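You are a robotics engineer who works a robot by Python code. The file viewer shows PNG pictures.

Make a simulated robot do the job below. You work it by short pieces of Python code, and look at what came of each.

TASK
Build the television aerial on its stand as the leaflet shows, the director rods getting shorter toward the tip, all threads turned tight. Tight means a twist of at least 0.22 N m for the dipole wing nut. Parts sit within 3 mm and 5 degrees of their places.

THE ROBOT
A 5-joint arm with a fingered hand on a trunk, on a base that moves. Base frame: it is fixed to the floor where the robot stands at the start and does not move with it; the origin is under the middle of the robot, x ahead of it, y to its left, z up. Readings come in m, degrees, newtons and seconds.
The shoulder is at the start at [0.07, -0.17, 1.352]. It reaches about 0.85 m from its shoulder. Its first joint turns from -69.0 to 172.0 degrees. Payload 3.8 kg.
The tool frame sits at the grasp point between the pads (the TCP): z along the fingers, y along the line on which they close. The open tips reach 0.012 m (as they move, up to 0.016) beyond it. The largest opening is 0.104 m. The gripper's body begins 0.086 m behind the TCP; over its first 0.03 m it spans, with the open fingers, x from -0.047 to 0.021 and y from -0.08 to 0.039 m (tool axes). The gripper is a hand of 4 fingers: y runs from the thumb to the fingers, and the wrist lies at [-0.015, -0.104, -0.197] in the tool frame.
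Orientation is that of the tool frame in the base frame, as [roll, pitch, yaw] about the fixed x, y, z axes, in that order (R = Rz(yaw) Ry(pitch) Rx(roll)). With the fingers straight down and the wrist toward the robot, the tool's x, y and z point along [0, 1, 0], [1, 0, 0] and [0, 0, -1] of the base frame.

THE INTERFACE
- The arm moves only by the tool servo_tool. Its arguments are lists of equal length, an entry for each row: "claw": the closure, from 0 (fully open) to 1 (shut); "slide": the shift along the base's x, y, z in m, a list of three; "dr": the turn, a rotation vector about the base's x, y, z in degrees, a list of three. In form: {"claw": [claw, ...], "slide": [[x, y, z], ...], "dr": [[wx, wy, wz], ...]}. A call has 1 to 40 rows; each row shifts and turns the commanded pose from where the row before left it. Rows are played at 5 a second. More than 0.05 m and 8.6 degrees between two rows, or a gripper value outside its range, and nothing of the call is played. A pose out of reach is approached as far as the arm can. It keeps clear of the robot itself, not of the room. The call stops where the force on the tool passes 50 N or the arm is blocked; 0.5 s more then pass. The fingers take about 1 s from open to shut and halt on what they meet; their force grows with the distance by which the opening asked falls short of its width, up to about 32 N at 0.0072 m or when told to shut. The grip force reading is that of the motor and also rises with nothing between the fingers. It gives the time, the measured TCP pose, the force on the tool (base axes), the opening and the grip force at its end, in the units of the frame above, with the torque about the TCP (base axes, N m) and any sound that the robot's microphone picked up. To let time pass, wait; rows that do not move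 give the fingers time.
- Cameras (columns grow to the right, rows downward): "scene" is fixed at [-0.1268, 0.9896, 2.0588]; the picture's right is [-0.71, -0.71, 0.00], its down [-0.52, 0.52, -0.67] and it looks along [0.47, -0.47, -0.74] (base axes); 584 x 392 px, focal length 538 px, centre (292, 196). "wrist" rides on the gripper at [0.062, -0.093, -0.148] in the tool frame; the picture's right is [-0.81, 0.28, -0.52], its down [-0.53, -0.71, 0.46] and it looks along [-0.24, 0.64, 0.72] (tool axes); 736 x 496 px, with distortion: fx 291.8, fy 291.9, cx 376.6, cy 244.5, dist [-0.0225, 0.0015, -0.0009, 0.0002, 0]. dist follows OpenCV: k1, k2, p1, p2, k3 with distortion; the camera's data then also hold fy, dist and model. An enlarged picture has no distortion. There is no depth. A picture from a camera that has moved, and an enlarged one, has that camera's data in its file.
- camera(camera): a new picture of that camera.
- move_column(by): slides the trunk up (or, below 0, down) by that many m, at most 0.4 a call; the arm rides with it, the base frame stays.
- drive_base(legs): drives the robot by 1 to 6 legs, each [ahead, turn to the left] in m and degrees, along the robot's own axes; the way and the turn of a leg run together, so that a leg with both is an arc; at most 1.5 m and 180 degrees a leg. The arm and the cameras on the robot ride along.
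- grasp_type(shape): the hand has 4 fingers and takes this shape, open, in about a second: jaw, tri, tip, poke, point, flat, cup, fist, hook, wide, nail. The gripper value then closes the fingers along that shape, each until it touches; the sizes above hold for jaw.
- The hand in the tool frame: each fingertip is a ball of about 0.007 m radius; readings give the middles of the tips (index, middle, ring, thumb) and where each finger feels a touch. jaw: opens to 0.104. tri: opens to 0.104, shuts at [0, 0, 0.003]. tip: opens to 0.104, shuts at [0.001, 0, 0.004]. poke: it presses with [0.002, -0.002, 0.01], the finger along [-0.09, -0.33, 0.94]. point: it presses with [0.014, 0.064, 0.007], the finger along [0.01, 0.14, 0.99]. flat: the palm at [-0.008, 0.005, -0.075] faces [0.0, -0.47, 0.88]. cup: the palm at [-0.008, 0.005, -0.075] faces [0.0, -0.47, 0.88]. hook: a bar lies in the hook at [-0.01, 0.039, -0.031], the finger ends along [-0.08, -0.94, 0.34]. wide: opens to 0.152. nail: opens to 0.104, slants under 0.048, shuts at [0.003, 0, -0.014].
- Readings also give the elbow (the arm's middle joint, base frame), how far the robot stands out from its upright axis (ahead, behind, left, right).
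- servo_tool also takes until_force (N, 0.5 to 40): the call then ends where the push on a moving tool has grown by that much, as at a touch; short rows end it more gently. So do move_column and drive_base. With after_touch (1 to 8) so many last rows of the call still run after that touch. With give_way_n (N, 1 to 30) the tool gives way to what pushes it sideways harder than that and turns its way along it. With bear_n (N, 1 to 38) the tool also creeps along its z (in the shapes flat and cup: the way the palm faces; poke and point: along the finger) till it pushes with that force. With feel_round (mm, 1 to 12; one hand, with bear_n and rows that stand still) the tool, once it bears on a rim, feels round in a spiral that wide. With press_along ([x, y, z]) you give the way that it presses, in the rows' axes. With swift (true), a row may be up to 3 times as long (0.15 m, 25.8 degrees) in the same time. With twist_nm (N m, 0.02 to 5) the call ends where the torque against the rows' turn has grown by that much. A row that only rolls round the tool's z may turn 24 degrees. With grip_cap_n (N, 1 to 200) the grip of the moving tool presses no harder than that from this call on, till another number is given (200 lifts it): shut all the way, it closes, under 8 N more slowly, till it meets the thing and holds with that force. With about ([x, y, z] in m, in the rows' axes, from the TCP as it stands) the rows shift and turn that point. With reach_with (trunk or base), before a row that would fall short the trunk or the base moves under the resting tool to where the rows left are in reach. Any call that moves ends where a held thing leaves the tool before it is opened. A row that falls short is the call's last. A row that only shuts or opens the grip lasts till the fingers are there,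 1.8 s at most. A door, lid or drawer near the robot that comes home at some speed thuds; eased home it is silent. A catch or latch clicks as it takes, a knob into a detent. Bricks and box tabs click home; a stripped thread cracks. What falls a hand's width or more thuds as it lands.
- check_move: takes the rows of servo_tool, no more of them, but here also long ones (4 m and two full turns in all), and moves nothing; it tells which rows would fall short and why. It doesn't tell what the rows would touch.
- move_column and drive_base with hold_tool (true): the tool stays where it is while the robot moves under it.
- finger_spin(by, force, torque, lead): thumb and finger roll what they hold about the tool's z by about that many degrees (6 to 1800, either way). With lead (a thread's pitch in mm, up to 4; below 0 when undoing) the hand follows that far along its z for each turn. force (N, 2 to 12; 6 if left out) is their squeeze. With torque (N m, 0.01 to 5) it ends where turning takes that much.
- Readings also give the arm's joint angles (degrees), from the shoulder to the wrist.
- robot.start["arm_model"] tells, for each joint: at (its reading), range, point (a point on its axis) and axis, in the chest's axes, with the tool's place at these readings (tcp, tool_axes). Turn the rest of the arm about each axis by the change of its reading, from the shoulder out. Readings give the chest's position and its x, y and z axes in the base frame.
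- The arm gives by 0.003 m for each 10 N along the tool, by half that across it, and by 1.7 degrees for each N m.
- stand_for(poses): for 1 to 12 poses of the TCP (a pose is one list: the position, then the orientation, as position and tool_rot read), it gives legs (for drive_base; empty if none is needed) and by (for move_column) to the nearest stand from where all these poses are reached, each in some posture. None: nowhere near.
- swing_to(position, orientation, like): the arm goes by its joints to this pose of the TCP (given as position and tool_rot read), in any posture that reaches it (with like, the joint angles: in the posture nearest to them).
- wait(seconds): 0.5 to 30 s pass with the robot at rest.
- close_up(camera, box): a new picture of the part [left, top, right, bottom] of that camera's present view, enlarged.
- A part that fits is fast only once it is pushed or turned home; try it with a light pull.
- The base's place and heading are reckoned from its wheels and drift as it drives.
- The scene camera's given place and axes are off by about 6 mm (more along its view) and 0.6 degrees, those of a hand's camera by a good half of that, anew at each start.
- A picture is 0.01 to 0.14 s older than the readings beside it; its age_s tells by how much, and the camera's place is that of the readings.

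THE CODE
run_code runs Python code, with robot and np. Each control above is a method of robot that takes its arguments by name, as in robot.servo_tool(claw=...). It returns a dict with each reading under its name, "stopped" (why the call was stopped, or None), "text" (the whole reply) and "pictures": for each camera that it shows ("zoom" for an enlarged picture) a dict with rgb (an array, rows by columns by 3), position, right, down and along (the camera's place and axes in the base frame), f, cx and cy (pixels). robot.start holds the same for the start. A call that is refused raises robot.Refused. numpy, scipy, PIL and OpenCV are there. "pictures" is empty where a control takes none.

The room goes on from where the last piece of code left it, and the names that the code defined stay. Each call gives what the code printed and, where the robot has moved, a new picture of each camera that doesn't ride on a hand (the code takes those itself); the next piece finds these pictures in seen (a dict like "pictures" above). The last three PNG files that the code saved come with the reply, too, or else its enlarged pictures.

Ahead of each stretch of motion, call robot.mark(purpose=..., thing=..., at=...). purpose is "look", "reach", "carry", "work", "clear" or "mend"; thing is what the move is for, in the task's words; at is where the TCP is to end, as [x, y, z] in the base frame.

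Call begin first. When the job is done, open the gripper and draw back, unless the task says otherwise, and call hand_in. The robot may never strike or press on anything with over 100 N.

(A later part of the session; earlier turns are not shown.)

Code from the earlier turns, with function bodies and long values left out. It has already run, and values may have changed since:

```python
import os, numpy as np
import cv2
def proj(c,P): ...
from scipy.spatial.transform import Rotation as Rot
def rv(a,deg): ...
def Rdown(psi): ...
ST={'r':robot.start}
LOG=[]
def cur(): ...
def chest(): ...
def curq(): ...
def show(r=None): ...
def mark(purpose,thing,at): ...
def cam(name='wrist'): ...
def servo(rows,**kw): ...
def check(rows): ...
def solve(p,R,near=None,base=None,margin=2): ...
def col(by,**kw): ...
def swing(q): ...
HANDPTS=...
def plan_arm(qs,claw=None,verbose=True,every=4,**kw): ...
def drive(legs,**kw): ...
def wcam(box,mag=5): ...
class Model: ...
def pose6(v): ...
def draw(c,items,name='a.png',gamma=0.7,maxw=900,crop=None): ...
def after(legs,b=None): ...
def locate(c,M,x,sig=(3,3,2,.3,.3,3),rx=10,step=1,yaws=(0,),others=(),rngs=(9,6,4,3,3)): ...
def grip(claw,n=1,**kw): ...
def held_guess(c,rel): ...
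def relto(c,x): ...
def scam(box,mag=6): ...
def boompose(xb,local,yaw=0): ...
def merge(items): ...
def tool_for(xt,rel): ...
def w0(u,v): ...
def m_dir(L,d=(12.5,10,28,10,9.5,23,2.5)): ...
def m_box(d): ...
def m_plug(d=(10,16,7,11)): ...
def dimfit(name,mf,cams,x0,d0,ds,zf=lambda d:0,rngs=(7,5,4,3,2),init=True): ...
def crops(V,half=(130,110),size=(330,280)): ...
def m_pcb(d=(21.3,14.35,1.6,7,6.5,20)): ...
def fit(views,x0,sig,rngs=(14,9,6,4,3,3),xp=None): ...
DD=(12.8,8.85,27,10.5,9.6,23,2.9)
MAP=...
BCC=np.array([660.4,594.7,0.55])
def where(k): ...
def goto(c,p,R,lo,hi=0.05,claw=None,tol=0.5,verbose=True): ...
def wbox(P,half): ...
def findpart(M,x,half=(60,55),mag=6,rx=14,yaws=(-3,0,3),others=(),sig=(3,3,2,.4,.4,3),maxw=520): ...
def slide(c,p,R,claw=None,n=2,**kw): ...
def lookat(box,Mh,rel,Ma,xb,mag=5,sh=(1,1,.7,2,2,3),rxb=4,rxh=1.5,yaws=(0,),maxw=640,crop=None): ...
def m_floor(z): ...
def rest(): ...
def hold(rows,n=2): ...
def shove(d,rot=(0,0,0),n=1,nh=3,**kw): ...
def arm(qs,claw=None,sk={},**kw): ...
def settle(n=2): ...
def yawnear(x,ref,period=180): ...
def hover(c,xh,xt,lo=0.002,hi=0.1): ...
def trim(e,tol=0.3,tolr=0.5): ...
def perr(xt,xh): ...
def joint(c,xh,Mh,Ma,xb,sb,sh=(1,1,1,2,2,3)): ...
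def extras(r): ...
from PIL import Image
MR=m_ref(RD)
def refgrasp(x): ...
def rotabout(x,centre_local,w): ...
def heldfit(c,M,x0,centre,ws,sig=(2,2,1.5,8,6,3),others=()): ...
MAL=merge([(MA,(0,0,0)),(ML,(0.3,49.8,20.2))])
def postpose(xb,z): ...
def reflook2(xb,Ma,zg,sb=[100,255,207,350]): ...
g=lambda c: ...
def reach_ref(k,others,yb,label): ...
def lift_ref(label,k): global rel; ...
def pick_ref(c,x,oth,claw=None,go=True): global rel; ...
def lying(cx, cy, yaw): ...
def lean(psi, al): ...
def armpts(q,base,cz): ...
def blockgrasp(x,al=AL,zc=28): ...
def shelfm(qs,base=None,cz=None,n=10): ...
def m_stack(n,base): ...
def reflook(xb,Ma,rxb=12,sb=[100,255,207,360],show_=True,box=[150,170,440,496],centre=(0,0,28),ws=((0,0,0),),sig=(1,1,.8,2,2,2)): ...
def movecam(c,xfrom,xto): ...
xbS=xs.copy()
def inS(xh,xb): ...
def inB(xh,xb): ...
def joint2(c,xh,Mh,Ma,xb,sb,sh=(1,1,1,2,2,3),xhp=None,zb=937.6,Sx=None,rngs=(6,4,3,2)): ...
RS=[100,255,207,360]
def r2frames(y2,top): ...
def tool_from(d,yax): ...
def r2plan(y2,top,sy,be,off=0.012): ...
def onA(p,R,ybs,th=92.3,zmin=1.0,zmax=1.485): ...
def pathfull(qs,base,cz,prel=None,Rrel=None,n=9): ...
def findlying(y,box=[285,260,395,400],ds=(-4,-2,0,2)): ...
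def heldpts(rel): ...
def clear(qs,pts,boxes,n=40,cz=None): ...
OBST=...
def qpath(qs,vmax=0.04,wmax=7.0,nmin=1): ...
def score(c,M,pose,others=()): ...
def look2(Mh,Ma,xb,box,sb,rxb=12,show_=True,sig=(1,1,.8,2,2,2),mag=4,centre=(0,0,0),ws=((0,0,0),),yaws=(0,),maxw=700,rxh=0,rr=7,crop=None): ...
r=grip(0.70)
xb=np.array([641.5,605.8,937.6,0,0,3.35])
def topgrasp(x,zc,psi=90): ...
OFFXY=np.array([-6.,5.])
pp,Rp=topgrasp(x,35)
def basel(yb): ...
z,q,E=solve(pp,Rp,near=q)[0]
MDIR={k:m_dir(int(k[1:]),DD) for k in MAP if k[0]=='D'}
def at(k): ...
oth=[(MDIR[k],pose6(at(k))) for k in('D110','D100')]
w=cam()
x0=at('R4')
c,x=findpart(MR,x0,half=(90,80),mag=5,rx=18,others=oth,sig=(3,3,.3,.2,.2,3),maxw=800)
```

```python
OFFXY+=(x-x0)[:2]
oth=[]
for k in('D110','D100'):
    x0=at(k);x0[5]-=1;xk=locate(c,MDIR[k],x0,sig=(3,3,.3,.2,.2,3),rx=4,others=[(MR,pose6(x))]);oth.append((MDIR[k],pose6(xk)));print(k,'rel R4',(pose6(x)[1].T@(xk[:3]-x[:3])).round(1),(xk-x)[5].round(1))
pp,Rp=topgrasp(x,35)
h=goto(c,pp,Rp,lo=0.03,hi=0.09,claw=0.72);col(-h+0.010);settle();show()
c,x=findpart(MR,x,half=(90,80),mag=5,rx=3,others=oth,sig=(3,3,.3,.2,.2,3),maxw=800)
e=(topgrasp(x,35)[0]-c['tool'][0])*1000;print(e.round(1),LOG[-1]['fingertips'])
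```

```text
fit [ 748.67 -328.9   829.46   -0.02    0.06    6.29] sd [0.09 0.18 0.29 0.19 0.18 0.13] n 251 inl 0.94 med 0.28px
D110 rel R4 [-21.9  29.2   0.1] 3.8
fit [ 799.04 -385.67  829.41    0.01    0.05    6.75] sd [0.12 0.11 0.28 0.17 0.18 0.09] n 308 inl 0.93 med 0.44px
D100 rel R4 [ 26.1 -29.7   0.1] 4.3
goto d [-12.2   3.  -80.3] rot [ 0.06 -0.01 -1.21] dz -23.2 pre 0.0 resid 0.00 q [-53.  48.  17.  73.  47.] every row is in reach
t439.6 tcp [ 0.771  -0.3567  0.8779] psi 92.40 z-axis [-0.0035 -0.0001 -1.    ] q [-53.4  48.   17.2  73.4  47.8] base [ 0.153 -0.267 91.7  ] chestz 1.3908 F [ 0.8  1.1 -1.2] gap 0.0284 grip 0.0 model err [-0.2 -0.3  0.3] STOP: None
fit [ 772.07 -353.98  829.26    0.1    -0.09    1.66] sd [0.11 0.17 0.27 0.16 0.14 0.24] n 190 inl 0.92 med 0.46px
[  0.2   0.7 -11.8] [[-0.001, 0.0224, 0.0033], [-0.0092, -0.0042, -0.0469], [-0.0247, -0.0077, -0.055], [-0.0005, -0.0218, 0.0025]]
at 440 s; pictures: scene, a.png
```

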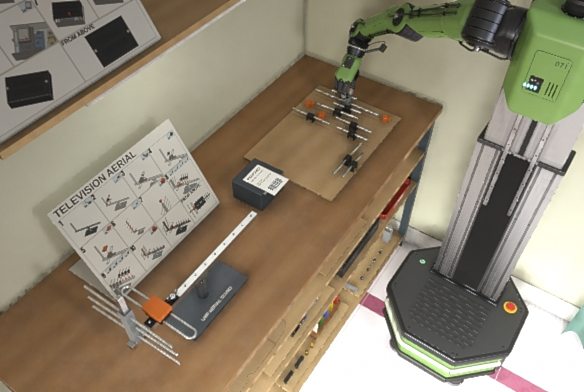

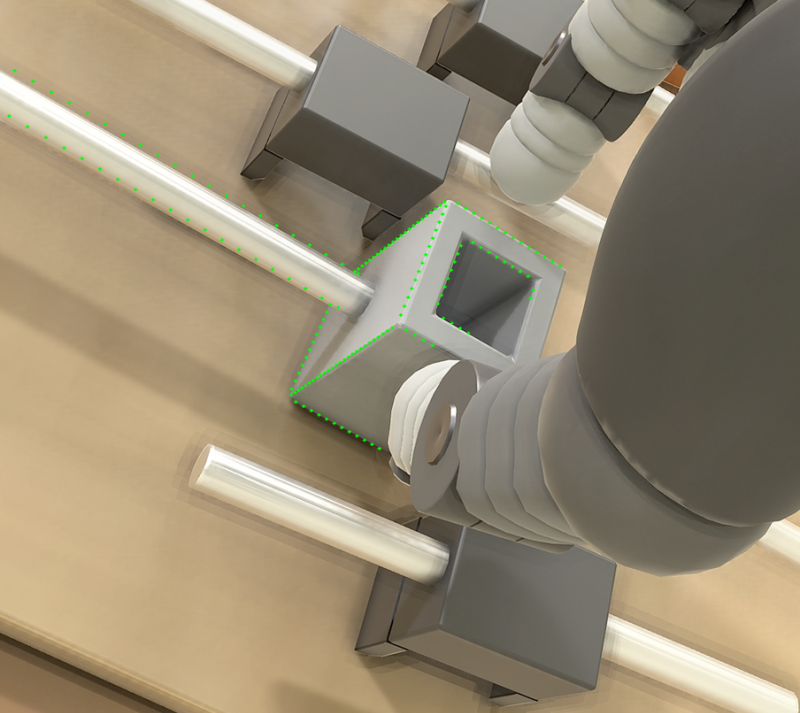

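```python
r=col(-0.0115);extras(r)
c,x=findpart(MR,x,half=(90,80),mag=5,rx=2,others=oth,sig=(3,3,.3,.2,.2,3),maxw=500);rel=relto(c,x);print(rel[0])
assert 0.036<rel[0][2]<0.0405
r=grip(1.0,2,grip_cap_n=14);show();extras(r)
assert sum(t is not None for t in LOG[-1].get('touch',[]))>=2
mark('carry','fourth reflector',tool_for(boompose(xb,(0,122,120)),rel)[0])
r=col(1.46-chest()[0][2]);show();extras(r)
c=wcam([120,150,460,420],3)
xh=heldfit(c,MR,held_guess(c,rel),(0,0,35),[(0,0,0),(0,-3,0),(0,3,0)],sig=(1.5,1,1,3,5,3));draw(c,[(MR,pose6(xh),())],maxw=900,name='b.png')
rel=relto(c,xh)
xt=boompose(xb,(0,122,192));pt,Rt=tool_for(xt,rel)
D=0.205-chest()[0][1];b=after([(D,0)]);z,q,E=solve(pt,Rt,near=curq(),base=b)[0];print(b,z,q)
print((clear([curq(),q],np.vstack([heldpts(rel),HANDPTS]),OBST+[((.55,-.42,.8),(.92,-.1,.857))])*1000).round(0))
```

```text
['ft_torque: [0.0, -0.01, -0.04]']
fit [ 772.96 -354.61  829.27    0.12   -0.05    2.8 ] sd [0.11 0.22 0.28 0.17 0.14 0.21] n 186 inl 0.85 med 0.33px
[ 0.0004 -0.0001  0.0379]
t441.9 tcp [ 0.7707 -0.3567  0.8662] psi 92.30 z-axis [ 0.0001 -0.0017 -1.    ] q [-53.4  48.   17.4  72.9  47.6] base [ 0.153 -0.267 91.7  ] chestz 1.3810 F [-0.4  0.7 -0.1] gap 0.0177 grip 14.1 model err [0.5 0.2 0.9] STOP: None
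['mean force: [0.19, 0.1, 0.14]', 'ft_torque: [0.0, 0.0, -0.02]', 'touch: [[-0.0007, 0.0102, 0.004], -, -, [0.0002, -0.0123, 0.0018]]', "joints allow a turn about the tool's z of: [0.0, 0.0]"]
t443.4 tcp [ 0.7713 -0.3569  0.9453] psi 92.40 z-axis [-0.0035 -0.0001 -1.    ] q [-53.4  48.   17.1  73.4  47.7] base [ 0.153 -0.267 91.7  ] chestz 1.4565 F [-0.3  0.1  0.5] gap 0.0177 grip 13.8 model err [-0.3 -0.8 -1.4] STOP: None
['ft_torque: [-0.03, -0.01, -0.03]', 'touch: [[-0.0004, 0.0103, 0.0041], -, -, [-0.0004, -0.0115, 0.0021]]']
held [ 772.36 -356.83  906.49   -0.75    1.46    3.24] [0.11 0.28 0.52 0.48 0.31 0.19] n 238 inl 0.80 med 0.43px
[ 0.1386  0.2047 91.9326] 1.5007181020977236 [-52.5885 116.7194  84.1859   5.1497 115.5028]
[ 48.  50.  53.  56.  60.  63.  67.  71.  76.  80.  85.  90.  95. 100. 106. 112. 121. 131. 124. 117. 112. 110. 112. 115. 119. 124. 129. 134. 139. 144. 149. 150. 142. 137. 133. 131. 132. 133. 136. 138.]
at 443 s; pictures: scene, a.png, b.png
```

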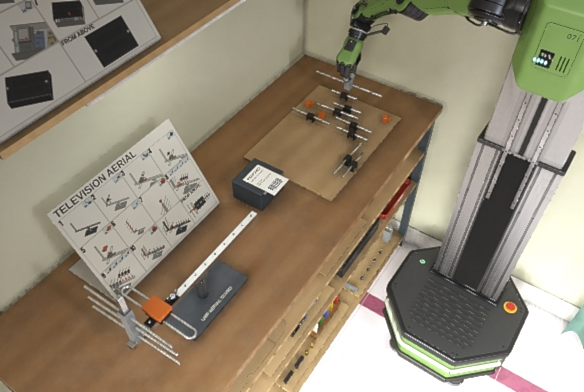

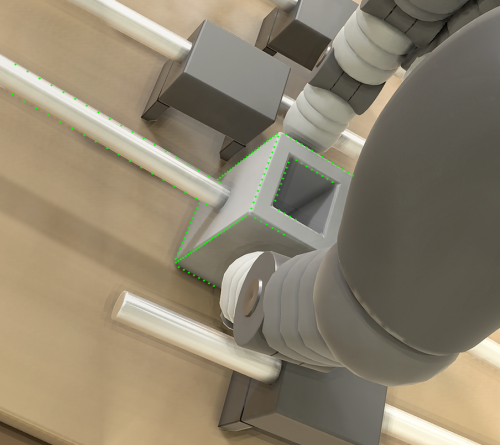

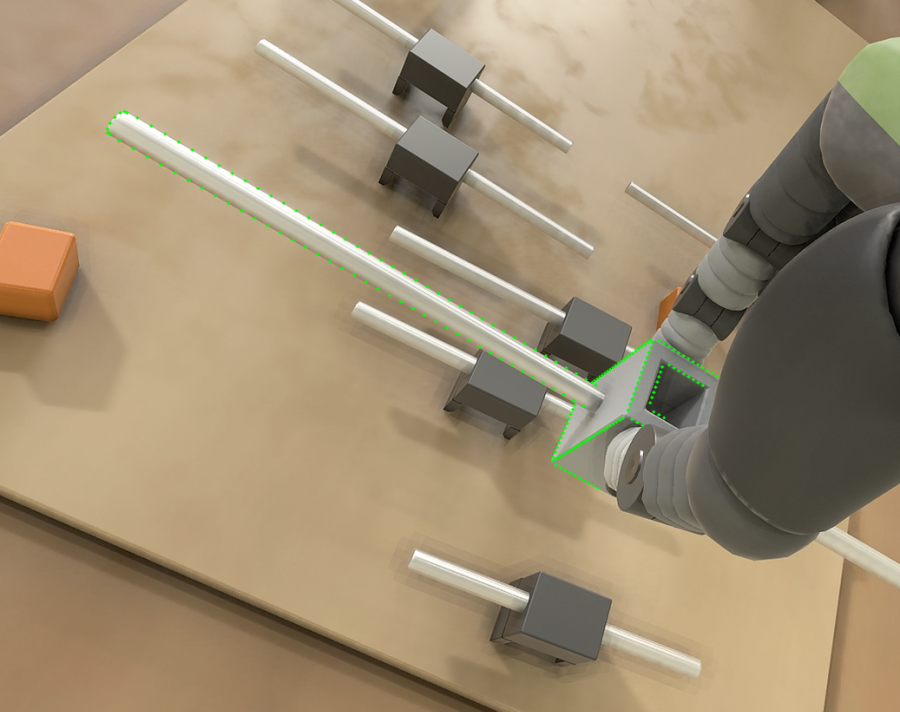

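```python
def arm(qs,claw=None,sk={},**kw):
    for vm in (0.035,0.03,0.04):
        k=dict(vmax=vm,wmax=7.5);k.update(kw)
        rows,ns,Q=plan_arm(qs,claw=claw,verbose=False,every=3,**k)
        if ns==0: break
    else:
        if len(qs)==1 and claw is None: print('by joints');swing(np.array(qs[-1],float));return
        raise Exception('short: '+check(rows))
    r=servo(rows,**sk)
    if r['stopped']: raise Exception(r['stopped'])
    if 'out of reach' in r['text']:
        print('fell short at',curq(),'- finishing by joints')
        if len(qs)==1 or np.abs(curq()-qs[-1]).max()<25: swing(np.array(qs[-1],float))
        else: raise Exception('far short')
    return True
for yb in(0.15,0.16,0.17,0.18):
    b=after([(yb-chest()[0][1],0)]);print(yb,[(round(z,3),q.round(0)) for z,q,E in solve(pt,Rt,near=curq(),base=b)[:1]])
D=0.165-chest()[0][1];b=after([(D,0)]);z,q,E=solve(pt,Rt,near=curq(),base=b)[0];assert abs(z-chest()[0][2])<0.025,z
print(shelfm([curq(),q]))
arm([q]);show();extras(ST['r'])
dz=pt[2]-cur()[0][2];print(dz)
if dz>0.003: col(dz)
drive([(D+0.016,0)]);settle();show()
MS=merge([(MAL,(0,0,0)),(Model().box((-10.9,10.9),(-10.9,10.9),(0,120)),(0,122,0))])
RB=[120,170,440,496]
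c,xh,xb=look2(MR,MS,xb,RB,RS,rxb=15,maxw=700,centre=(0,0,35),ws=[(0,0,0),(0,3,0),(0,-3,0)],sig=(1,1,.8,2,4,2))
```

```text
0.15 [(np.float64(1.445), array([-53., 126.,  76.,  14., 125.]))]
0.16 [(np.float64(1.456), array([-53., 124.,  77.,  12., 123.]))]
0.17 [(np.float64(1.467), array([-53., 123.,  79.,  10., 121.]))]
0.18 [(np.float64(1.477), array([-53., 121.,  81.,   9., 120.]))]
0.049
fell short at [-52.9 113.5  70.5  18.9 112.6] - finishing by joints
t449.4 tcp [0.6493 0.2928 1.1641] psi 92.42 z-axis [ 0.0203  0.0148 -0.9997] q [-52.8 123.5  78.5  10.6 122.3] base [ 0.153 -0.267 91.7  ] chestz 1.4569 F [-0.5  1.   0.4] gap 0.0176 grip 13.5 model err [-1.  -0.7 -1.8] STOP: None
['ft_torque: [-0.01, 0.02, 0.02]', 'touch: [[-0.0002, 0.0098, 0.0047], -, -, [-0.0002, -0.0121, 0.0023]]']
0.003966526910541557
t453.9 tcp [0.6409 0.7201 1.1676] psi 92.32 z-axis [ 0.0186  0.0147 -0.9997] q [-52.6 123.3  78.5  10.8 122.1] base [ 0.143  0.162 91.7  ] chestz 1.4626 F [ 0.1 -0.4 -0.4] gap 0.0161 grip 13.8 model err [-1.  -0.4  1. ] STOP: None
held [ 641.85  721.65 1128.1    -0.48    0.08    2.38] [0.08 0.21 0.38 0.33 0.25 0.15] n 237 inl 0.91 med 0.27px
fit [633.91 610.32 937.66   0.14   0.16   3.29] sd [0.06 0.06 0.22 0.09 0.05 0.03] n 1213 inl 0.83 med 0.72px
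scene shift along ray -2.0
joint [ 633.78  610.31  937.58   -0.05    0.09    3.12  641.8   721.32 1128.81   -0.15   -0.51    2.02] sd [0.08 0.17 0.26 0.27 0.14 0.08] n 1696 inl 0.91 med 0.61px
in boom frame [ 13.75 110.24 191.34  -0.1   -0.6   -1.1 ]
at 454 s; pictures: scene, a.png, b.png
```

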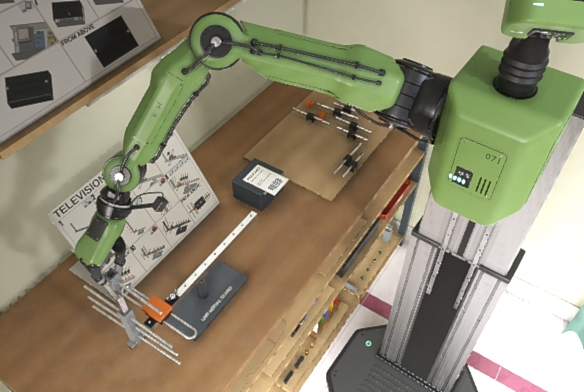

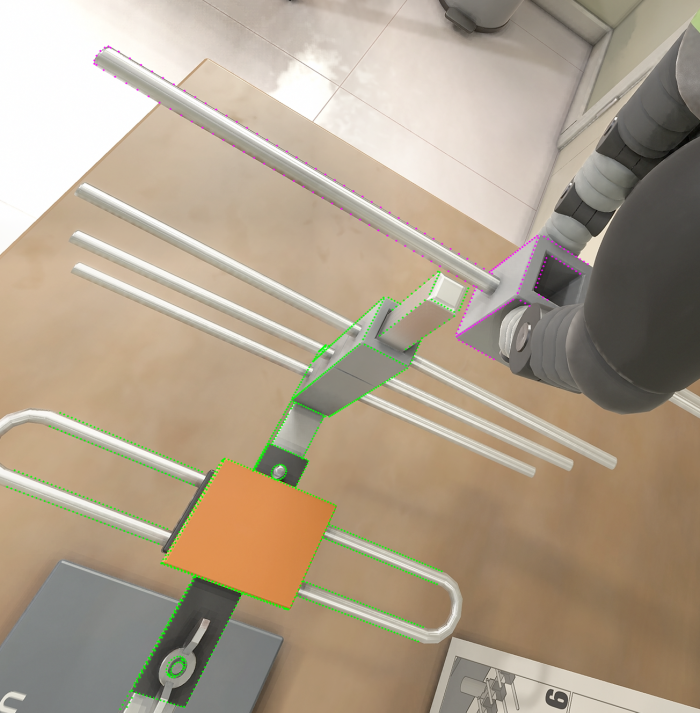

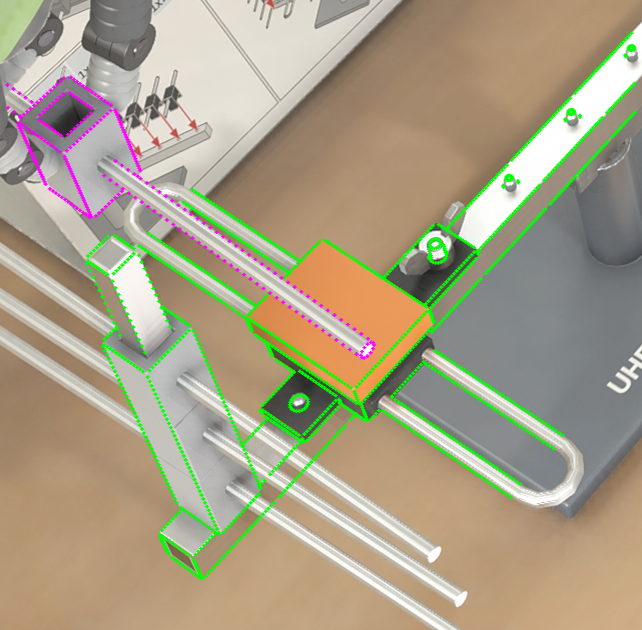

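```python
print(LOG[-1]['stands out'])
rel=relto(c,xh)
hover(c,xh,postpose(xb,176.5));show()
c,xh,xb=look2(MR,MS,xb,RB,RS,rxb=3,maxw=600,sig=(1,1,.8,2,3,2));rel=relto(c,xh);e=inB(xh,xb)
if max(abs(e[0]),abs(e[1]-122))>1.2:
    shove(rv([0,0,1],xb[5])@np.array([-e[0],122-e[1],0]),nh=2);c,xh,xb=look2(MR,MS,xb,RB,RS,rxb=3,show_=False,sig=(1,1,.8,2,3,2));e=inB(xh,xb)
assert abs(e[0])<1.3 and abs(e[1]-122)<1.3
mark('work','fourth reflector',tool_for(boompose(xb,(0,122,120)),rel)[0])
z0=cur()[0][2]
r=col(-(e[2]-120+2)/1000,until_force=4);show();extras(r);print('went',z0-cur()[0][2])
c,xh,xb=look2(MR,MS,xb,RB,RS,rxb=3,sig=(1,1,1.5,2,3,2))
```

```text
[0.588, 0.272, 0.309, 0.578]
goto d [-14.   10.9 -14.8] rot [0.12 0.62 1.1 ] dz 13.5 pre 0.0 resid 0.00 q [-52. 125.  79.  12. 124.] every row is in reach
t456.7 tcp [0.6261 0.7318 1.1534] psi 92.91 z-axis [ 0.0043  0.0194 -0.9998] q [-51.5 125.4  78.9  11.8 124.1] base [ 0.143  0.162 91.7  ] chestz 1.4326 F [ 0.5  0.3 -0.8] gap 0.0162 grip 13.9 model err [-0.8  0.7 -0. ] STOP: None
held [ 625.56  733.28 1114.9    -0.16    0.8     3.21] [0.08 0.23 0.39 0.35 0.26 0.16] n 237 inl 0.94 med 0.32px
fit [633.19 610.73 937.8    0.08   0.18   3.29] sd [0.06 0.06 0.23 0.1  0.06 0.03] n 1052 inl 0.85 med 0.58px
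scene shift along ray -1.5
joint [ 633.12  610.69  937.91   -0.04    0.2     3.23  625.54  733.07 1115.36    0.06    0.48    3.  ] sd [0.09 0.18 0.26 0.28 0.14 0.08] n 1592 inl 0.89 med 0.44px
in boom frame [ -1.29 122.49 177.54   0.09   0.28  -0.22]
held [ 627.08  731.4  1114.39   -0.67    1.19    6.98] [0.18 0.35 0.57 0.47 0.3  0.21] n 191 inl 0.78 med 0.98px
fit [634.15 609.62 937.61   0.01   0.12   3.33] sd [0.07 0.06 0.23 0.1  0.06 0.03] n 1051 inl 0.88 med 0.64px
scene shift along ray -2.0
joint [ 633.97  609.62  937.49   -0.13    0.13    3.15  627.04  730.93 1115.22   -0.72    0.86    6.99] sd [0.14 0.23 0.37 0.28 0.19 0.12] n 1508 inl 0.90 med 0.62px
in boom frame [ -0.64 121.09 178.01  -0.59   0.73   3.84]
t461.6 tcp [0.6279 0.7308 1.0939] psi 93.01 z-axis [ 0.006   0.0195 -0.9998] q [-51.6 125.3  78.5  12.1 124. ] base [ 0.143  0.162 91.7  ] chestz 1.3741 F [-0.1  0.9  1.8] gap 0.0164 grip 14.1 model err [-0.   0.4  1.3] STOP: None
['ft_torque: [0.0, -0.01, -0.01]', 'touch: [[-0.0002, 0.0104, 0.0039], -, -, [0.0003, -0.011, 0.0023]]']
went 0.05999999999999983
held [ 628.48  731.38 1056.41   -1.19    0.99    2.72] [0.08 0.28 0.44 0.49 0.26 0.16] n 213 inl 0.94 med 0.33px
fit [634.51 609.24 937.76   0.06   0.06   3.24] sd [0.06 0.06 0.19 0.09 0.05 0.03] n 998 inl 0.83 med 0.67px
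scene shift along ray -3.0
joint [ 634.59  609.62  937.06   -0.1     0.17    3.21  628.55  731.11 1057.28   -0.63    0.37    2.36] sd [0.08 0.18 0.28 0.32 0.16 0.09] n 1260 inl 0.92 med 0.44px
in boom frame [  0.42 121.43 120.43  -0.52   0.2   -0.86]
at 462 s; pictures: scene, a.png, b.png
```

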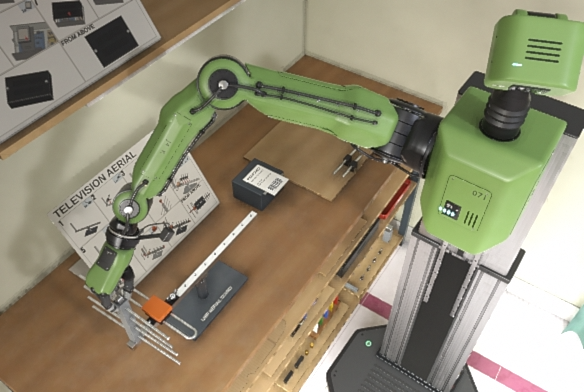

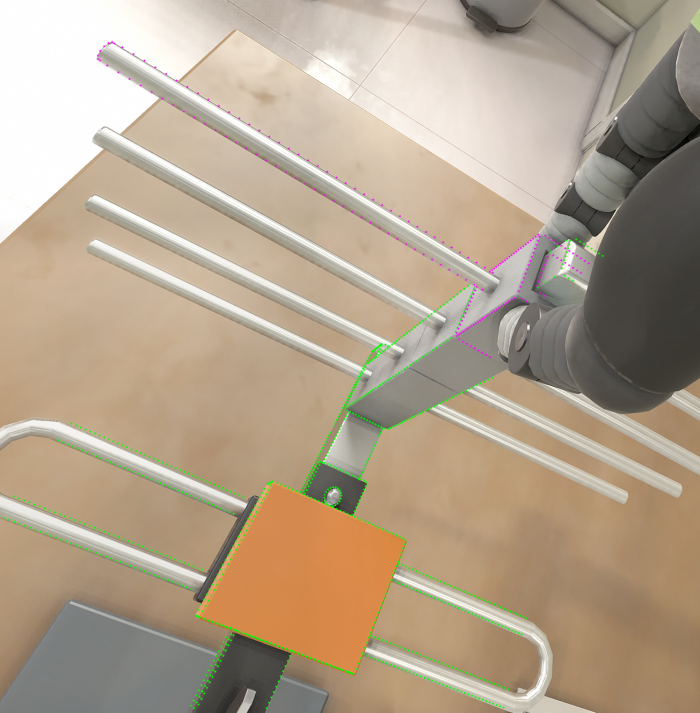

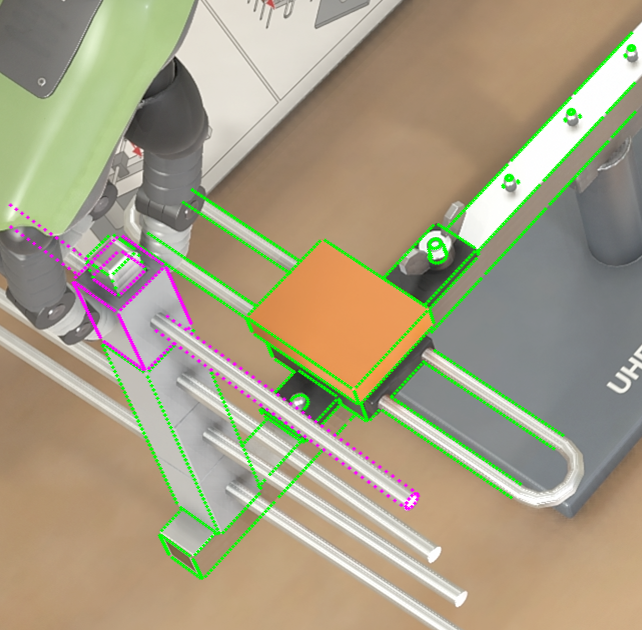

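```python
mark('clear','fourth reflector',[0.628,0.731,1.17])
r=grip(0.70);col(1.45-chest()[0][2]);show()
xb[2]=937.6;xb[3:5]=0
def truebase():
    c0,C=chest();d=xbS[5]-xb[5];p=rv([0,0,1],d)@np.r_[c0[:2]-xb[:2]/1000,0]+np.r_[xbS[:2]/1000,0]
    return np.array([p[0],p[1],np.degrees(np.arctan2(C[1,0],C[0,0]))+d])
print(truebase(),BCC,OFFXY)
xc=at('cap');print(xc)
for psi0 in(0,180):
    for al in(-45,-30,-15,0,15,30,45):
        R=lean(psi0+xc[5],al);p=np.r_[xc[:2]/1000,0.8295+0.011]-R[:,2]*0.0036;out=[]
        for yb in(-0.27,-0.15,0.0):
            for z,q,E in solve(p,R,base=basel(yb),margin=5):
                if 1<z<1.45: out.append((yb,round(z,2),q.round(0).astype(int).tolist()))
        print(psi0,al,R[:,2].round(1),out)
```

```text
t464.6 tcp [0.6267 0.7316 1.1688] psi 93.00 z-axis [ 0.0026  0.0176 -0.9998] q [-51.5 125.3  78.7  12.  124. ] base [ 0.143  0.162 91.7  ] chestz 1.4491 F [ 1.4  0.8 -0.4] gap 0.0335 grip 0.2 model err [-0.6  0.2  1.3] STOP: None
[ 0.1519  0.1644 89.381 ] [660.4  594.7    0.55] [-17.4808   8.4225]
[ 795.4066 -249.108   829.5       0.        0.       12.864 ]
0 -45 [ 0.2 -0.7 -0.7] [(-0.27, np.float64(1.43), [-33, 45, 64, -68, 75]), (-0.15, np.float64(1.43), [-49, 45, 65, -57, 87])]
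0 -30 [ 0.1 -0.5 -0.9] [(-0.15, np.float64(1.42), [-59, 49, 69, -42, 104])]
0 -15 [ 0.1 -0.3 -1. ] [(0.0, np.float64(1.4), [163, 140, 43, -51, -97])]
0 0 [ 0.  0. -1.] [(0.0, np.float64(1.33), [154, 138, 45, -72, -82])]
0 15 [-0.1  0.3 -1. ] [(-0.15, np.float64(1.43), [165, 140, 32, -63, -80])]
0 30 [-0.1  0.5 -0.9] [(-0.15, np.float64(1.32), [163, 135, 47, -90, -67])]
0 45 [-0.2  0.7 -0.7] []
180 -45 [-0.2  0.7 -0.7] []
180 -30 [-0.1  0.5 -0.9] []
180 -15 [-0.1  0.3 -1. ] []
180 0 [ 0.  0. -1.] []
180 15 [ 0.1 -0.3 -1. ] []
180 30 [ 0.1 -0.5 -0.9] []
180 45 [ 0.2 -0.7 -0.7] []
at 465 s; pictures: scene
```

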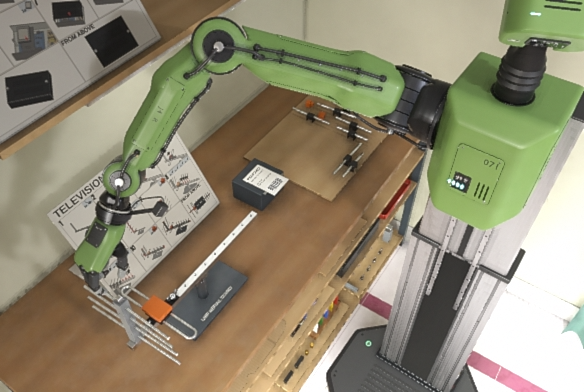

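```python
Sx=scam([220,150,540,392],3);im=(255*(Sx['rgb']/255.)**0.6).astype(np.uint8);tb=truebase()
def poly(P,colr,closed=False): cv2.polylines(im,[proj(Sx,np.array(P)).round().astype(np.int32)],closed,colr,1,cv2.LINE_AA)
an=np.linspace(0,2*np.pi,90)
for z,colr in((0.0,(255,0,0)),(0.2,(0,0,255))): poly([[tb[0]+0.31*np.cos(t),tb[1]+0.31*np.sin(t),z] for t in an],colr)
for z,colr in((0.0,(255,0,0)),(0.2,(0,0,255)),(0.826,(0,255,0))): poly([[0.475,y,z] for y in(-0.6,0.7)],colr)
Image.fromarray(im).save('a.png')
```

```text
at 465 s; pictures: a.png
```

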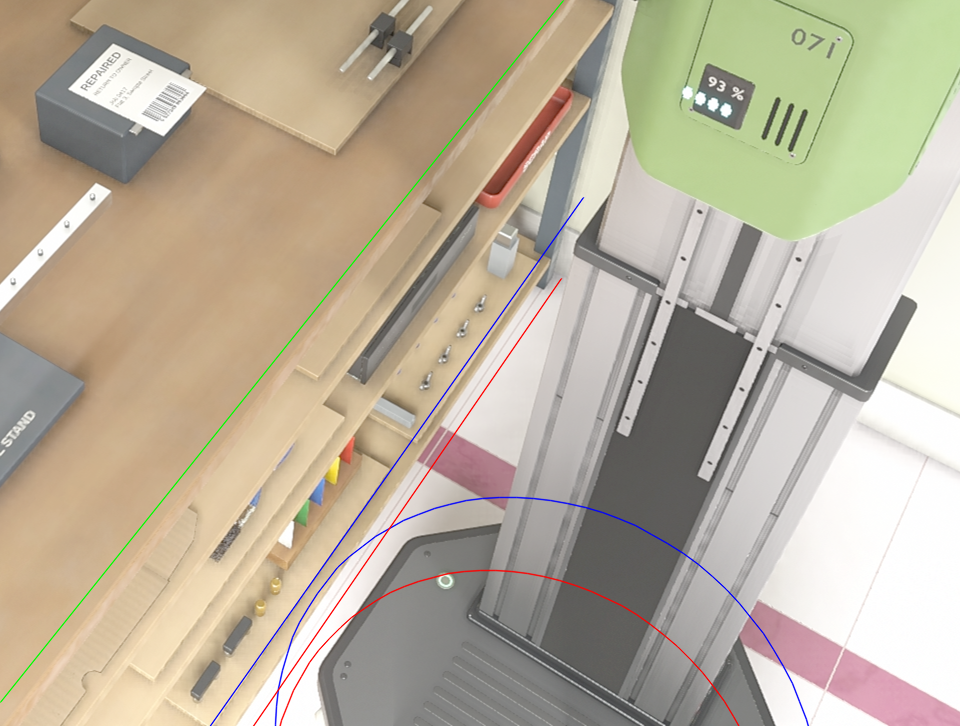

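```python
OFFXY=np.array([0.,0.]);xc=at('cap');print(xc)
pp,Rp=topgrasp(xc,11,psi=0)
for t in(-75,-70,-65,-60,-55):
    b=after([(-0.03,t)]);print(t,b.round(3),[(round(z,3),q.round(0)) for z,q,E in solve(pp,Rp,base=b,near=curq(),margin=4)[:2]])
```

```text
[ 812.8874 -257.5306  829.5       0.        0.       12.864 ]
-75 [ 0.127  0.138 16.628] [(np.float64(1.113), array([-54., 122.,  65.,  23., 125.]))]
-70 [ 0.128  0.137 21.628] [(np.float64(1.154), array([-56., 114.,  64.,  20., 121.])), (np.float64(0.743), array([ 122.,   47.,   18., -100.,  -39.]))]
-65 [ 0.129  0.136 26.628] [(np.float64(1.188), array([-56., 106.,  62.,  19., 117.])), (np.float64(0.745), array([ 120.,   52.,   26., -106.,  -41.]))]
-60 [ 0.13   0.135 31.628] [(np.float64(1.217), array([-56.,  98.,  60.,  19., 113.])), (np.float64(0.753), array([ 118.,   58.,   33., -109.,  -42.]))]
-55 [ 0.131  0.134 36.628] [(np.float64(1.243), array([-55.,  90.,  56.,  20., 110.]))]
at 465 s; pictures: none, as the robot has not moved
```

```python
mark('reach','cap',pp)
drive([(-0.03,-55)]);show()
z,q,E=solve(pp,Rp,near=curq(),margin=4)[0];print(z,q)
arm([q],claw=0.70);show()
col(0.905-cur()[0][2]);show()
MC=m_box((10.55,10.55,16.1))
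w=cam();Image.fromarray(w['rgb']).save('b.png')
c,x=findpart(MC,xc,half=(80,70),mag=6,rx=20,sig=(3,3,.3,.2,.2,3),maxw=800);print('off map',(x-xc)[:2].round(1))
```

```text
t467.6 tcp [0.8745 0.048  1.1681] psi 36.60 z-axis [ 0.0175  0.0086 -0.9998] q [-51.5 125.2  78.6  12.2 123.9] base [ 0.129  0.136 34.9  ] chestz 1.4491 F [ 0.2  0.9 -1.2] gap 0.0335 grip 0.1 model err [-0.2  0.2  1.8] STOP: None
1.2370074097662256 [-55.6127  92.2038  56.9037  19.8785 110.4367]
t470.9 tcp [ 0.8132 -0.2595  1.0554] psi 12.80 z-axis [-0.0008  0.0034 -1.    ] q [-55.7  92.3  56.6  20.2 110.7] base [ 0.129  0.136 34.9  ] chestz 1.4481 F [-0.4  0.6 -0.3] gap 0.0335 grip 0.2 model err [0.1 0.  0.6] STOP: None
t473.2 tcp [ 0.8125 -0.2594  0.9068] psi 12.80 z-axis [ 0.0034  0.0008 -1.    ] q [-55.6  92.2  56.7  20.  110.3] base [ 0.129  0.136 34.9  ] chestz 1.2991 F [0.7 0.6 1.2] gap 0.0335 grip 0.2 model err [-0.4  0.4  0.1] STOP: None
fit [ 809.45 -260.97  829.6    -0.     -0.07   14.44] sd [0.14 0.08 0.29 0.18 0.19 0.44] n 120 inl 0.91 med 0.54px
off map [-3.4 -3.4]
at 473 s; pictures: scene, b.png, a.png
```

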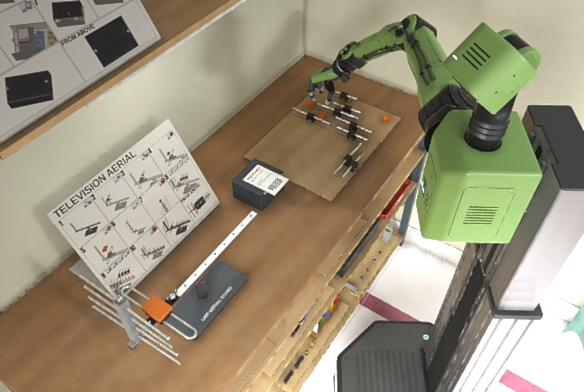

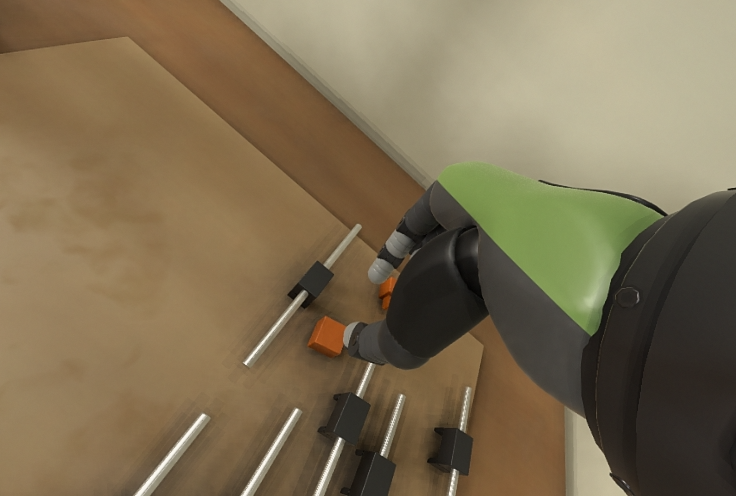

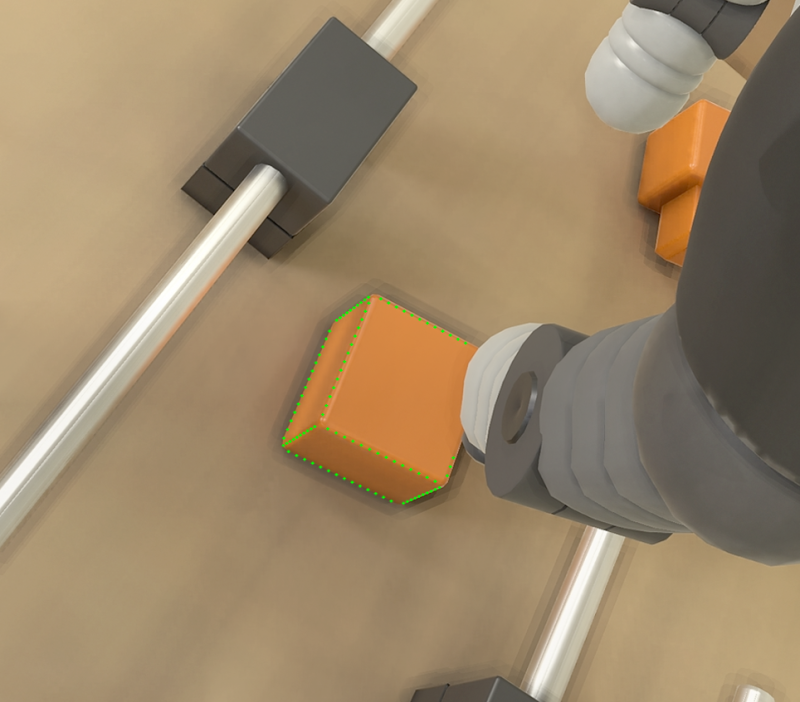

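```python
c,x=findpart(MC,x,half=(40,40),mag=6,rx=2,yaws=(-3,-1.5,0,1.5),sig=(3,3,.5,.2,.2,3),maxw=500)
pp,Rp=topgrasp(x,11.5,psi=0)
h=goto(c,pp,Rp,lo=0.03,hi=0.09,claw=0.70);col(-h+0.002);settle();show()
c,x=findpart(MC,x,half=(70,70),mag=6,rx=3,yaws=(-3,-1.5,0,1.5,3),sig=(3,3,.5,.2,.2,3),maxw=800)
e=(topgrasp(x,11.5,0)[0]-c['tool'][0])*1000;print(e.round(1),LOG[-1]['fingertips'],relto(c,x)[0])
```

```text
fit [ 809.44 -260.89  829.8    -0.     -0.13   13.91] sd [0.19 0.09 0.44 0.18 0.19 0.39] n 125 inl 0.92 med 0.38px
goto d [ -5.4  -2.9 -62.1] rot [0.02 0.16 1.04] dz -3.1 pre 0.0 resid 0.00 q [-55.  91.  56.  21. 109.] every row is in reach
t476.1 tcp [ 0.8077 -0.2625  0.8459] psi 13.80 z-axis [-0.0004  0.0017 -1.    ] q [-55.3  91.3  56.2  21.2 108.7] base [ 0.129  0.136 34.9  ] chestz 1.2402 F [-0.1  0.4  0. ] gap 0.0335 grip 0.1 model err [-0.1  1.9 -0.9] STOP: None
fit [ 809.94 -260.46  829.82   -0.01   -0.13   16.07] sd [0.33 0.1  0.46 0.19 0.2  0.38] n 87 inl 0.77 med 0.73px
[ 0.  -0.  -1.1] [[0.001, 0.023, 0.004], [-0.0094, -0.0036, -0.0473], [-0.0242, -0.0067, -0.0549], [-0.0005, -0.0231, 0.0028]] [-0.0001  0.      0.0159]
at 476 s; pictures: scene, a.png
```

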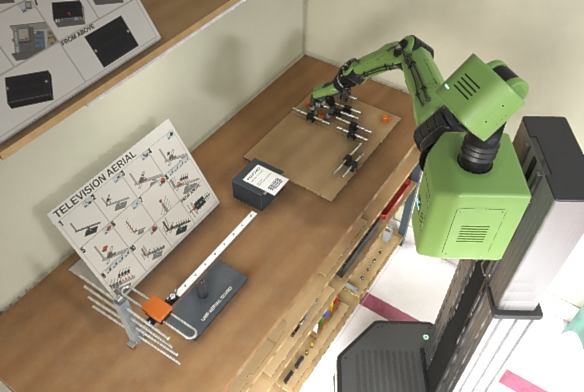

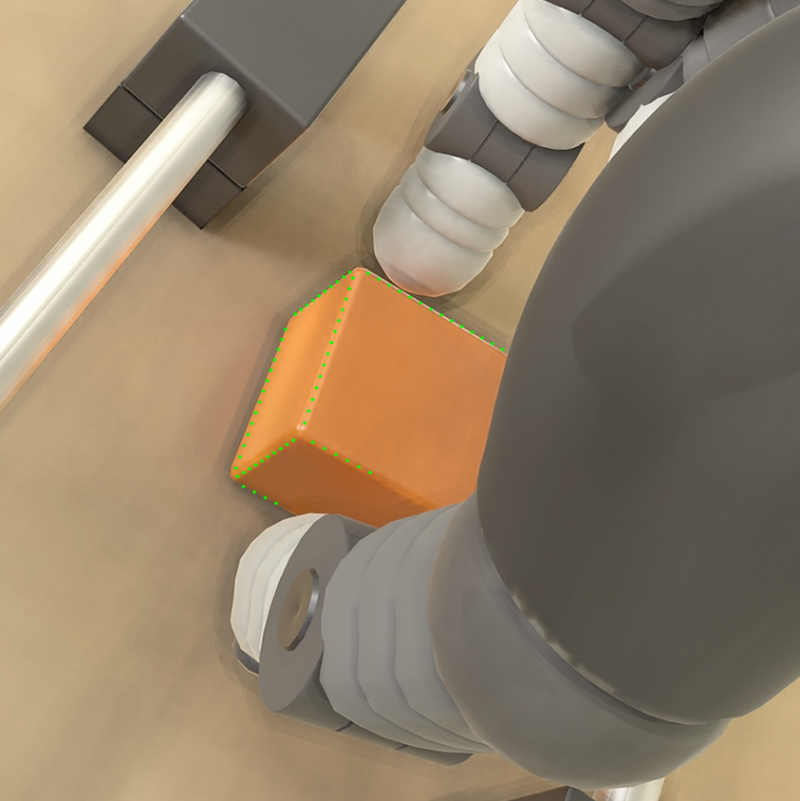

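```python
cA=c;xA=x.copy()
col(-0.0012)
r=grip(1.0,2,grip_cap_n=14);show();extras(r)
assert sum(t is not None for t in LOG[-1].get('touch',[]))>=2
mark('carry','cap',[0.627,0.731,1.113])
r=col(1.43-chest()[0][2]);show();extras(r)
best=None
for yw in(12,14,16):
    y,sd,info=fit(lambda y:[(cA,m_box((y[3],y[3],y[4])),pose6([y[0],y[1],829.5,0,0,y[2]]),())],[xA[0],xA[1],yw,10.8,16.5],(2,2,3,.5,.7),rngs=(8,6,4,3));print(y.round(2),sd.round(2),info)
draw(cA,[(m_box((y[3],y[3],y[4])),pose6([y[0],y[1],829.5,0,0,y[2]]),())],maxw=600)
c=wcam([300,240,420,360],6);Image.fromarray((255*(c['rgb']/255.)**0.7).astype(np.uint8)).save('b.png')
```

```text
t478.4 tcp [ 0.8088 -0.262   0.8438] psi 13.80 z-axis [ 0.0017  0.0004 -1.    ] q [-55.2  91.2  56.2  21.1 108.7] base [ 0.129  0.136 34.9  ] chestz 1.2393 F [ 0.1 -0.2 -1.1] gap 0.0187 grip 13.7 model err [-1.5 -0.   0.2] STOP: None
['mean force: [0.02, -0.02, 0.17]', 'ft_torque: [-0.02, 0.0, 0.01]', 'touch: [[0.0009, 0.0108, 0.0038], -, -, [0.0, -0.0107, 0.0033]]', "joints allow a turn about the tool's z of: [0.0, 0.0]"]
t481.2 tcp [ 0.8087 -0.2619  1.0345] psi 13.70 z-axis [-0.0021  0.0013 -1.    ] q [-55.2  91.1  56.5  20.7 108.6] base [ 0.129  0.136 34.9  ] chestz 1.4309 F [ 0.2 -0.2  0.3] gap 0.0187 grip 13.8 model err [-1.9 -0.8 -0.5] STOP: None
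['ft_torque: [-0.03, 0.02, 0.01]', 'touch: [[0.0007, 0.0114, 0.0048], -, -, [0.0009, -0.0108, 0.0031]]']
[ 809.91 -260.31   13.64   10.59   16.41] [0.16 0.12 0.42 0.09 0.26] n 89 inl 0.88 med 0.54px
[ 809.93 -260.31   13.82   10.59   16.41] [0.16 0.12 0.41 0.09 0.26] n 89 inl 0.88 med 0.55px
[ 810.06 -260.52   14.02   10.78   16.03] [0.16 0.11 0.41 0.09 0.25] n 87 inl 0.98 med 0.48px
at 481 s; pictures: scene, a.png, b.png
```

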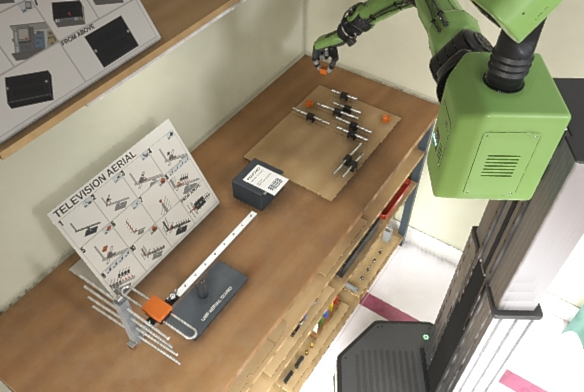

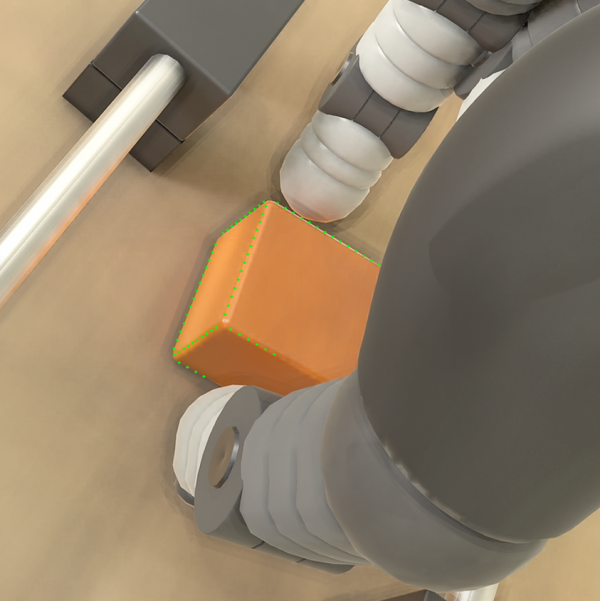

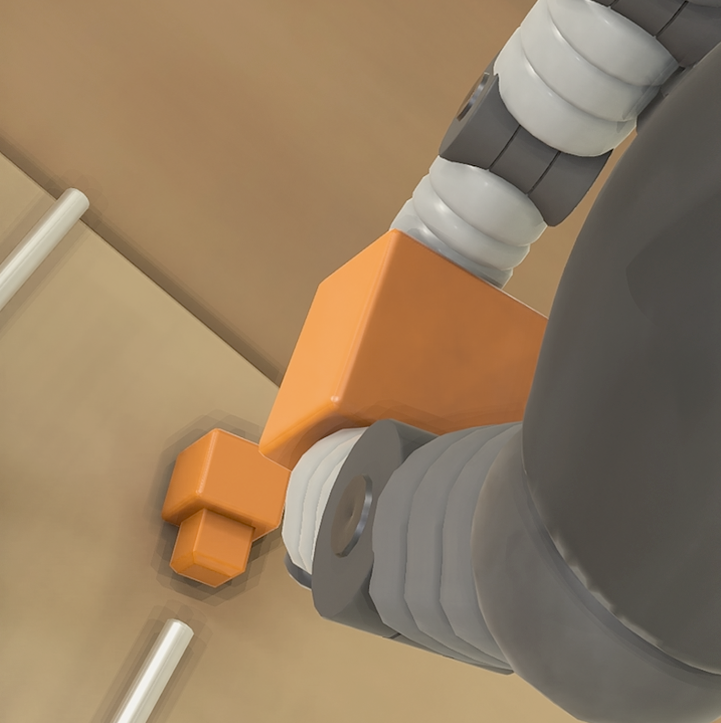

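```python
MC=m_box((10.7,10.7,16.2))
xA=np.array([810.0,-260.45,829.5,0,0,13.9-90]);rel=relto(cA,xA);rel=(rel[0]-[0,0,0.0012],rel[1])
xh=locate(c,MC,held_guess(c,rel),sig=(1,1,.7,2,2,3),rx=1.5,step=.5);rel=relto(c,xh);print(rel[0],Rot.from_matrix(rel[1]).as_euler('xyz',degrees=True))
legs=[(0,58),(0.03,0)];b=after(legs)
xt=boompose(xb,(0,122,192));pt,Rt=tool_for(xt,rel);z,q,E=solve(pt,Rt,near=curq(),base=b)[0];print(b,z,q)
arm([q]);dz=pt[2]-cur()[0][2];print(dz)
if abs(dz)>0.004: col(dz)
show();assert cur()[0][2]>1.138
drive(legs);settle();show()
MS=merge([(MAL,(0,0,0)),(Model().box((-10.9,10.9),(-10.9,10.9),(0,160)),(0,122,0))])
RB=[150,200,440,496];RS=[100,255,207,360]
c,xh,xb=look2(MC,MS,xb,RB,RS,rxb=20,maxw=700,rxh=1,yaws=(-1.5,0,1.5),sig=(1,1,.7,2,3,2),mag=5)
```

```text
fit [ 808.13 -260.78 1019.19   -0.37    0.4   -75.98] sd [0.42 0.12 0.55 0.93 0.47 0.36] n 78 inl 0.95 med 0.49px
[ 0.0003 -0.0002  0.0151] [179.6441  -0.4246 179.7813]
[ 0.1289  0.164  93.24  ] 1.4390547652204266 [-52.9363 121.6391  75.4482  14.0013 121.5805]
0.007023498147383789
t484.9 tcp [0.8765 0.0123 1.144 ] psi 35.20 z-axis [ 0.0076  0.0075 -0.9999] q [-52.4 121.5  75.2  14.9 121.6] base [ 0.129  0.136 34.9  ] chestz 1.4357 F [-0.8 -1.1  0.4] gap 0.0187 grip 14.0 model err [0.4 0.4 1.2] STOP: None
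t489.9 tcp [0.6173 0.7416 1.1453] psi 94.10 z-axis [ 0.0067  0.004  -1.    ] q [-53.1 121.9  75.3  14.1 121.9] base [ 0.128  0.162 94.3  ] chestz 1.4397 F [ 0.9  0.2 -0.4] gap 0.0185 grip 14.4 model err [1.  0.1 0.1] STOP: None
fit [ 618.43  742.94 1129.56   -1.34   -1.28    4.05] sd [0.19 0.46 0.58 0.85 0.44 0.41] n 78 inl 0.91 med 0.40px
fit [634.67 611.16 937.57   0.1   -0.09   3.42] sd [0.06 0.06 0.22 0.06 0.05 0.03] n 911 inl 0.81 med 0.77px
scene shift along ray -2.5
joint [ 634.67  611.33  936.85   -0.25    0.01    3.28  618.45  742.84 1129.62   -1.79   -1.42    4.1 ] sd [0.13 0.28 0.33 0.84 0.41 0.36] n 1033 inl 0.91 med 0.34px
in boom frame [ -8.7  131.39 193.34  -1.54  -1.43   0.81]
at 490 s; pictures: scene, a.png, b.png
```

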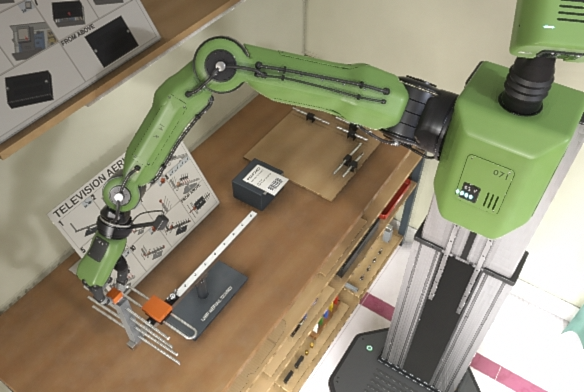

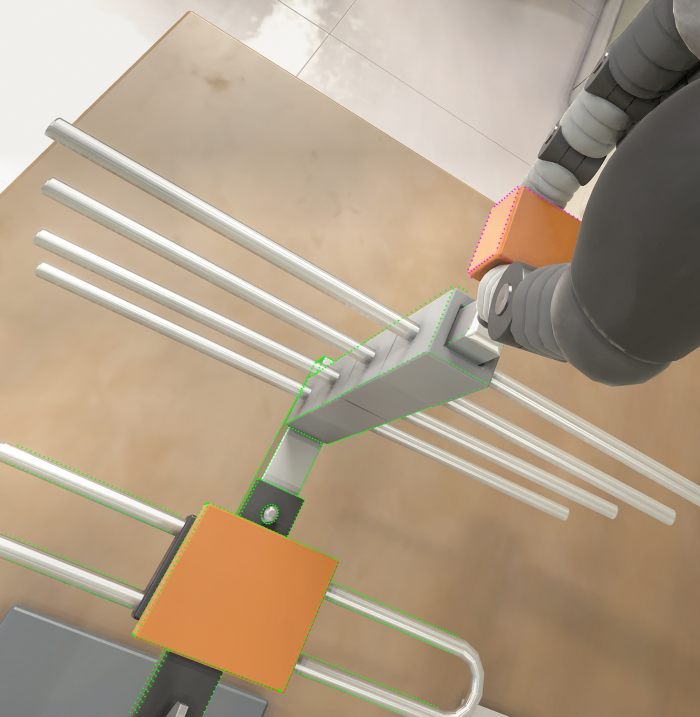

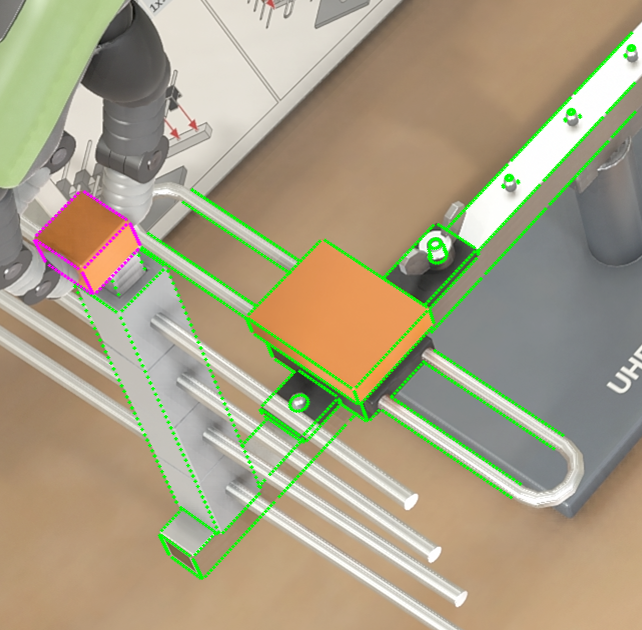

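```python
RELR=rel[1].copy()
xg=held_guess(c,rel);xh[3:5]=0.5*(xh[3:5]+xg[3:5]);rel=relto(c,xh)
hover(c,xh,postpose(xb,176));show()
c,xh,xb=look2(MC,MS,xb,RB,RS,rxb=3,maxw=700,rxh=1,sig=(1,1,.7,1,1.5,2),mag=5);e=inB(xh,xb)
```

```text
goto d [  9.4  -9.2 -17.3] rot [ 0.79  0.75 -0.81] dz -4.3 pre 0.0 resid 0.00 q [-52. 119.  76.  14. 120.] every row is in reach
t492.1 tcp [0.6263 0.7325 1.1265] psi 93.20 z-axis [-0.0044  0.0155 -0.9999] q [-52.3 119.3  75.5  13.9 120.2] base [ 0.128  0.162 94.3  ] chestz 1.4277 F [0.5 0.  0.2] gap 0.0182 grip 13.7 model err [0.3 0.9 2.4] STOP: None
fit [ 627.19  734.25 1113.35   -0.3    -0.17    1.8 ] sd [0.18 0.44 0.57 0.67 0.41 0.37] n 80 inl 0.96 med 0.32px
fit [634.3  611.41 937.92   0.17  -0.07   3.48] sd [0.05 0.05 0.19 0.07 0.05 0.02] n 933 inl 0.85 med 0.55px
scene shift along ray -3.0
joint [ 634.21  611.74  937.82   -0.16    0.16    3.36  627.27  734.44 1113.12   -0.23   -0.23    1.87] sd [0.13 0.27 0.33 0.7  0.41 0.34] n 996 inl 0.91 med 0.43px
in boom frame [ -0.24 122.39 175.64  -0.07  -0.39  -1.49]
at 492 s; pictures: scene, a.png, b.png
```

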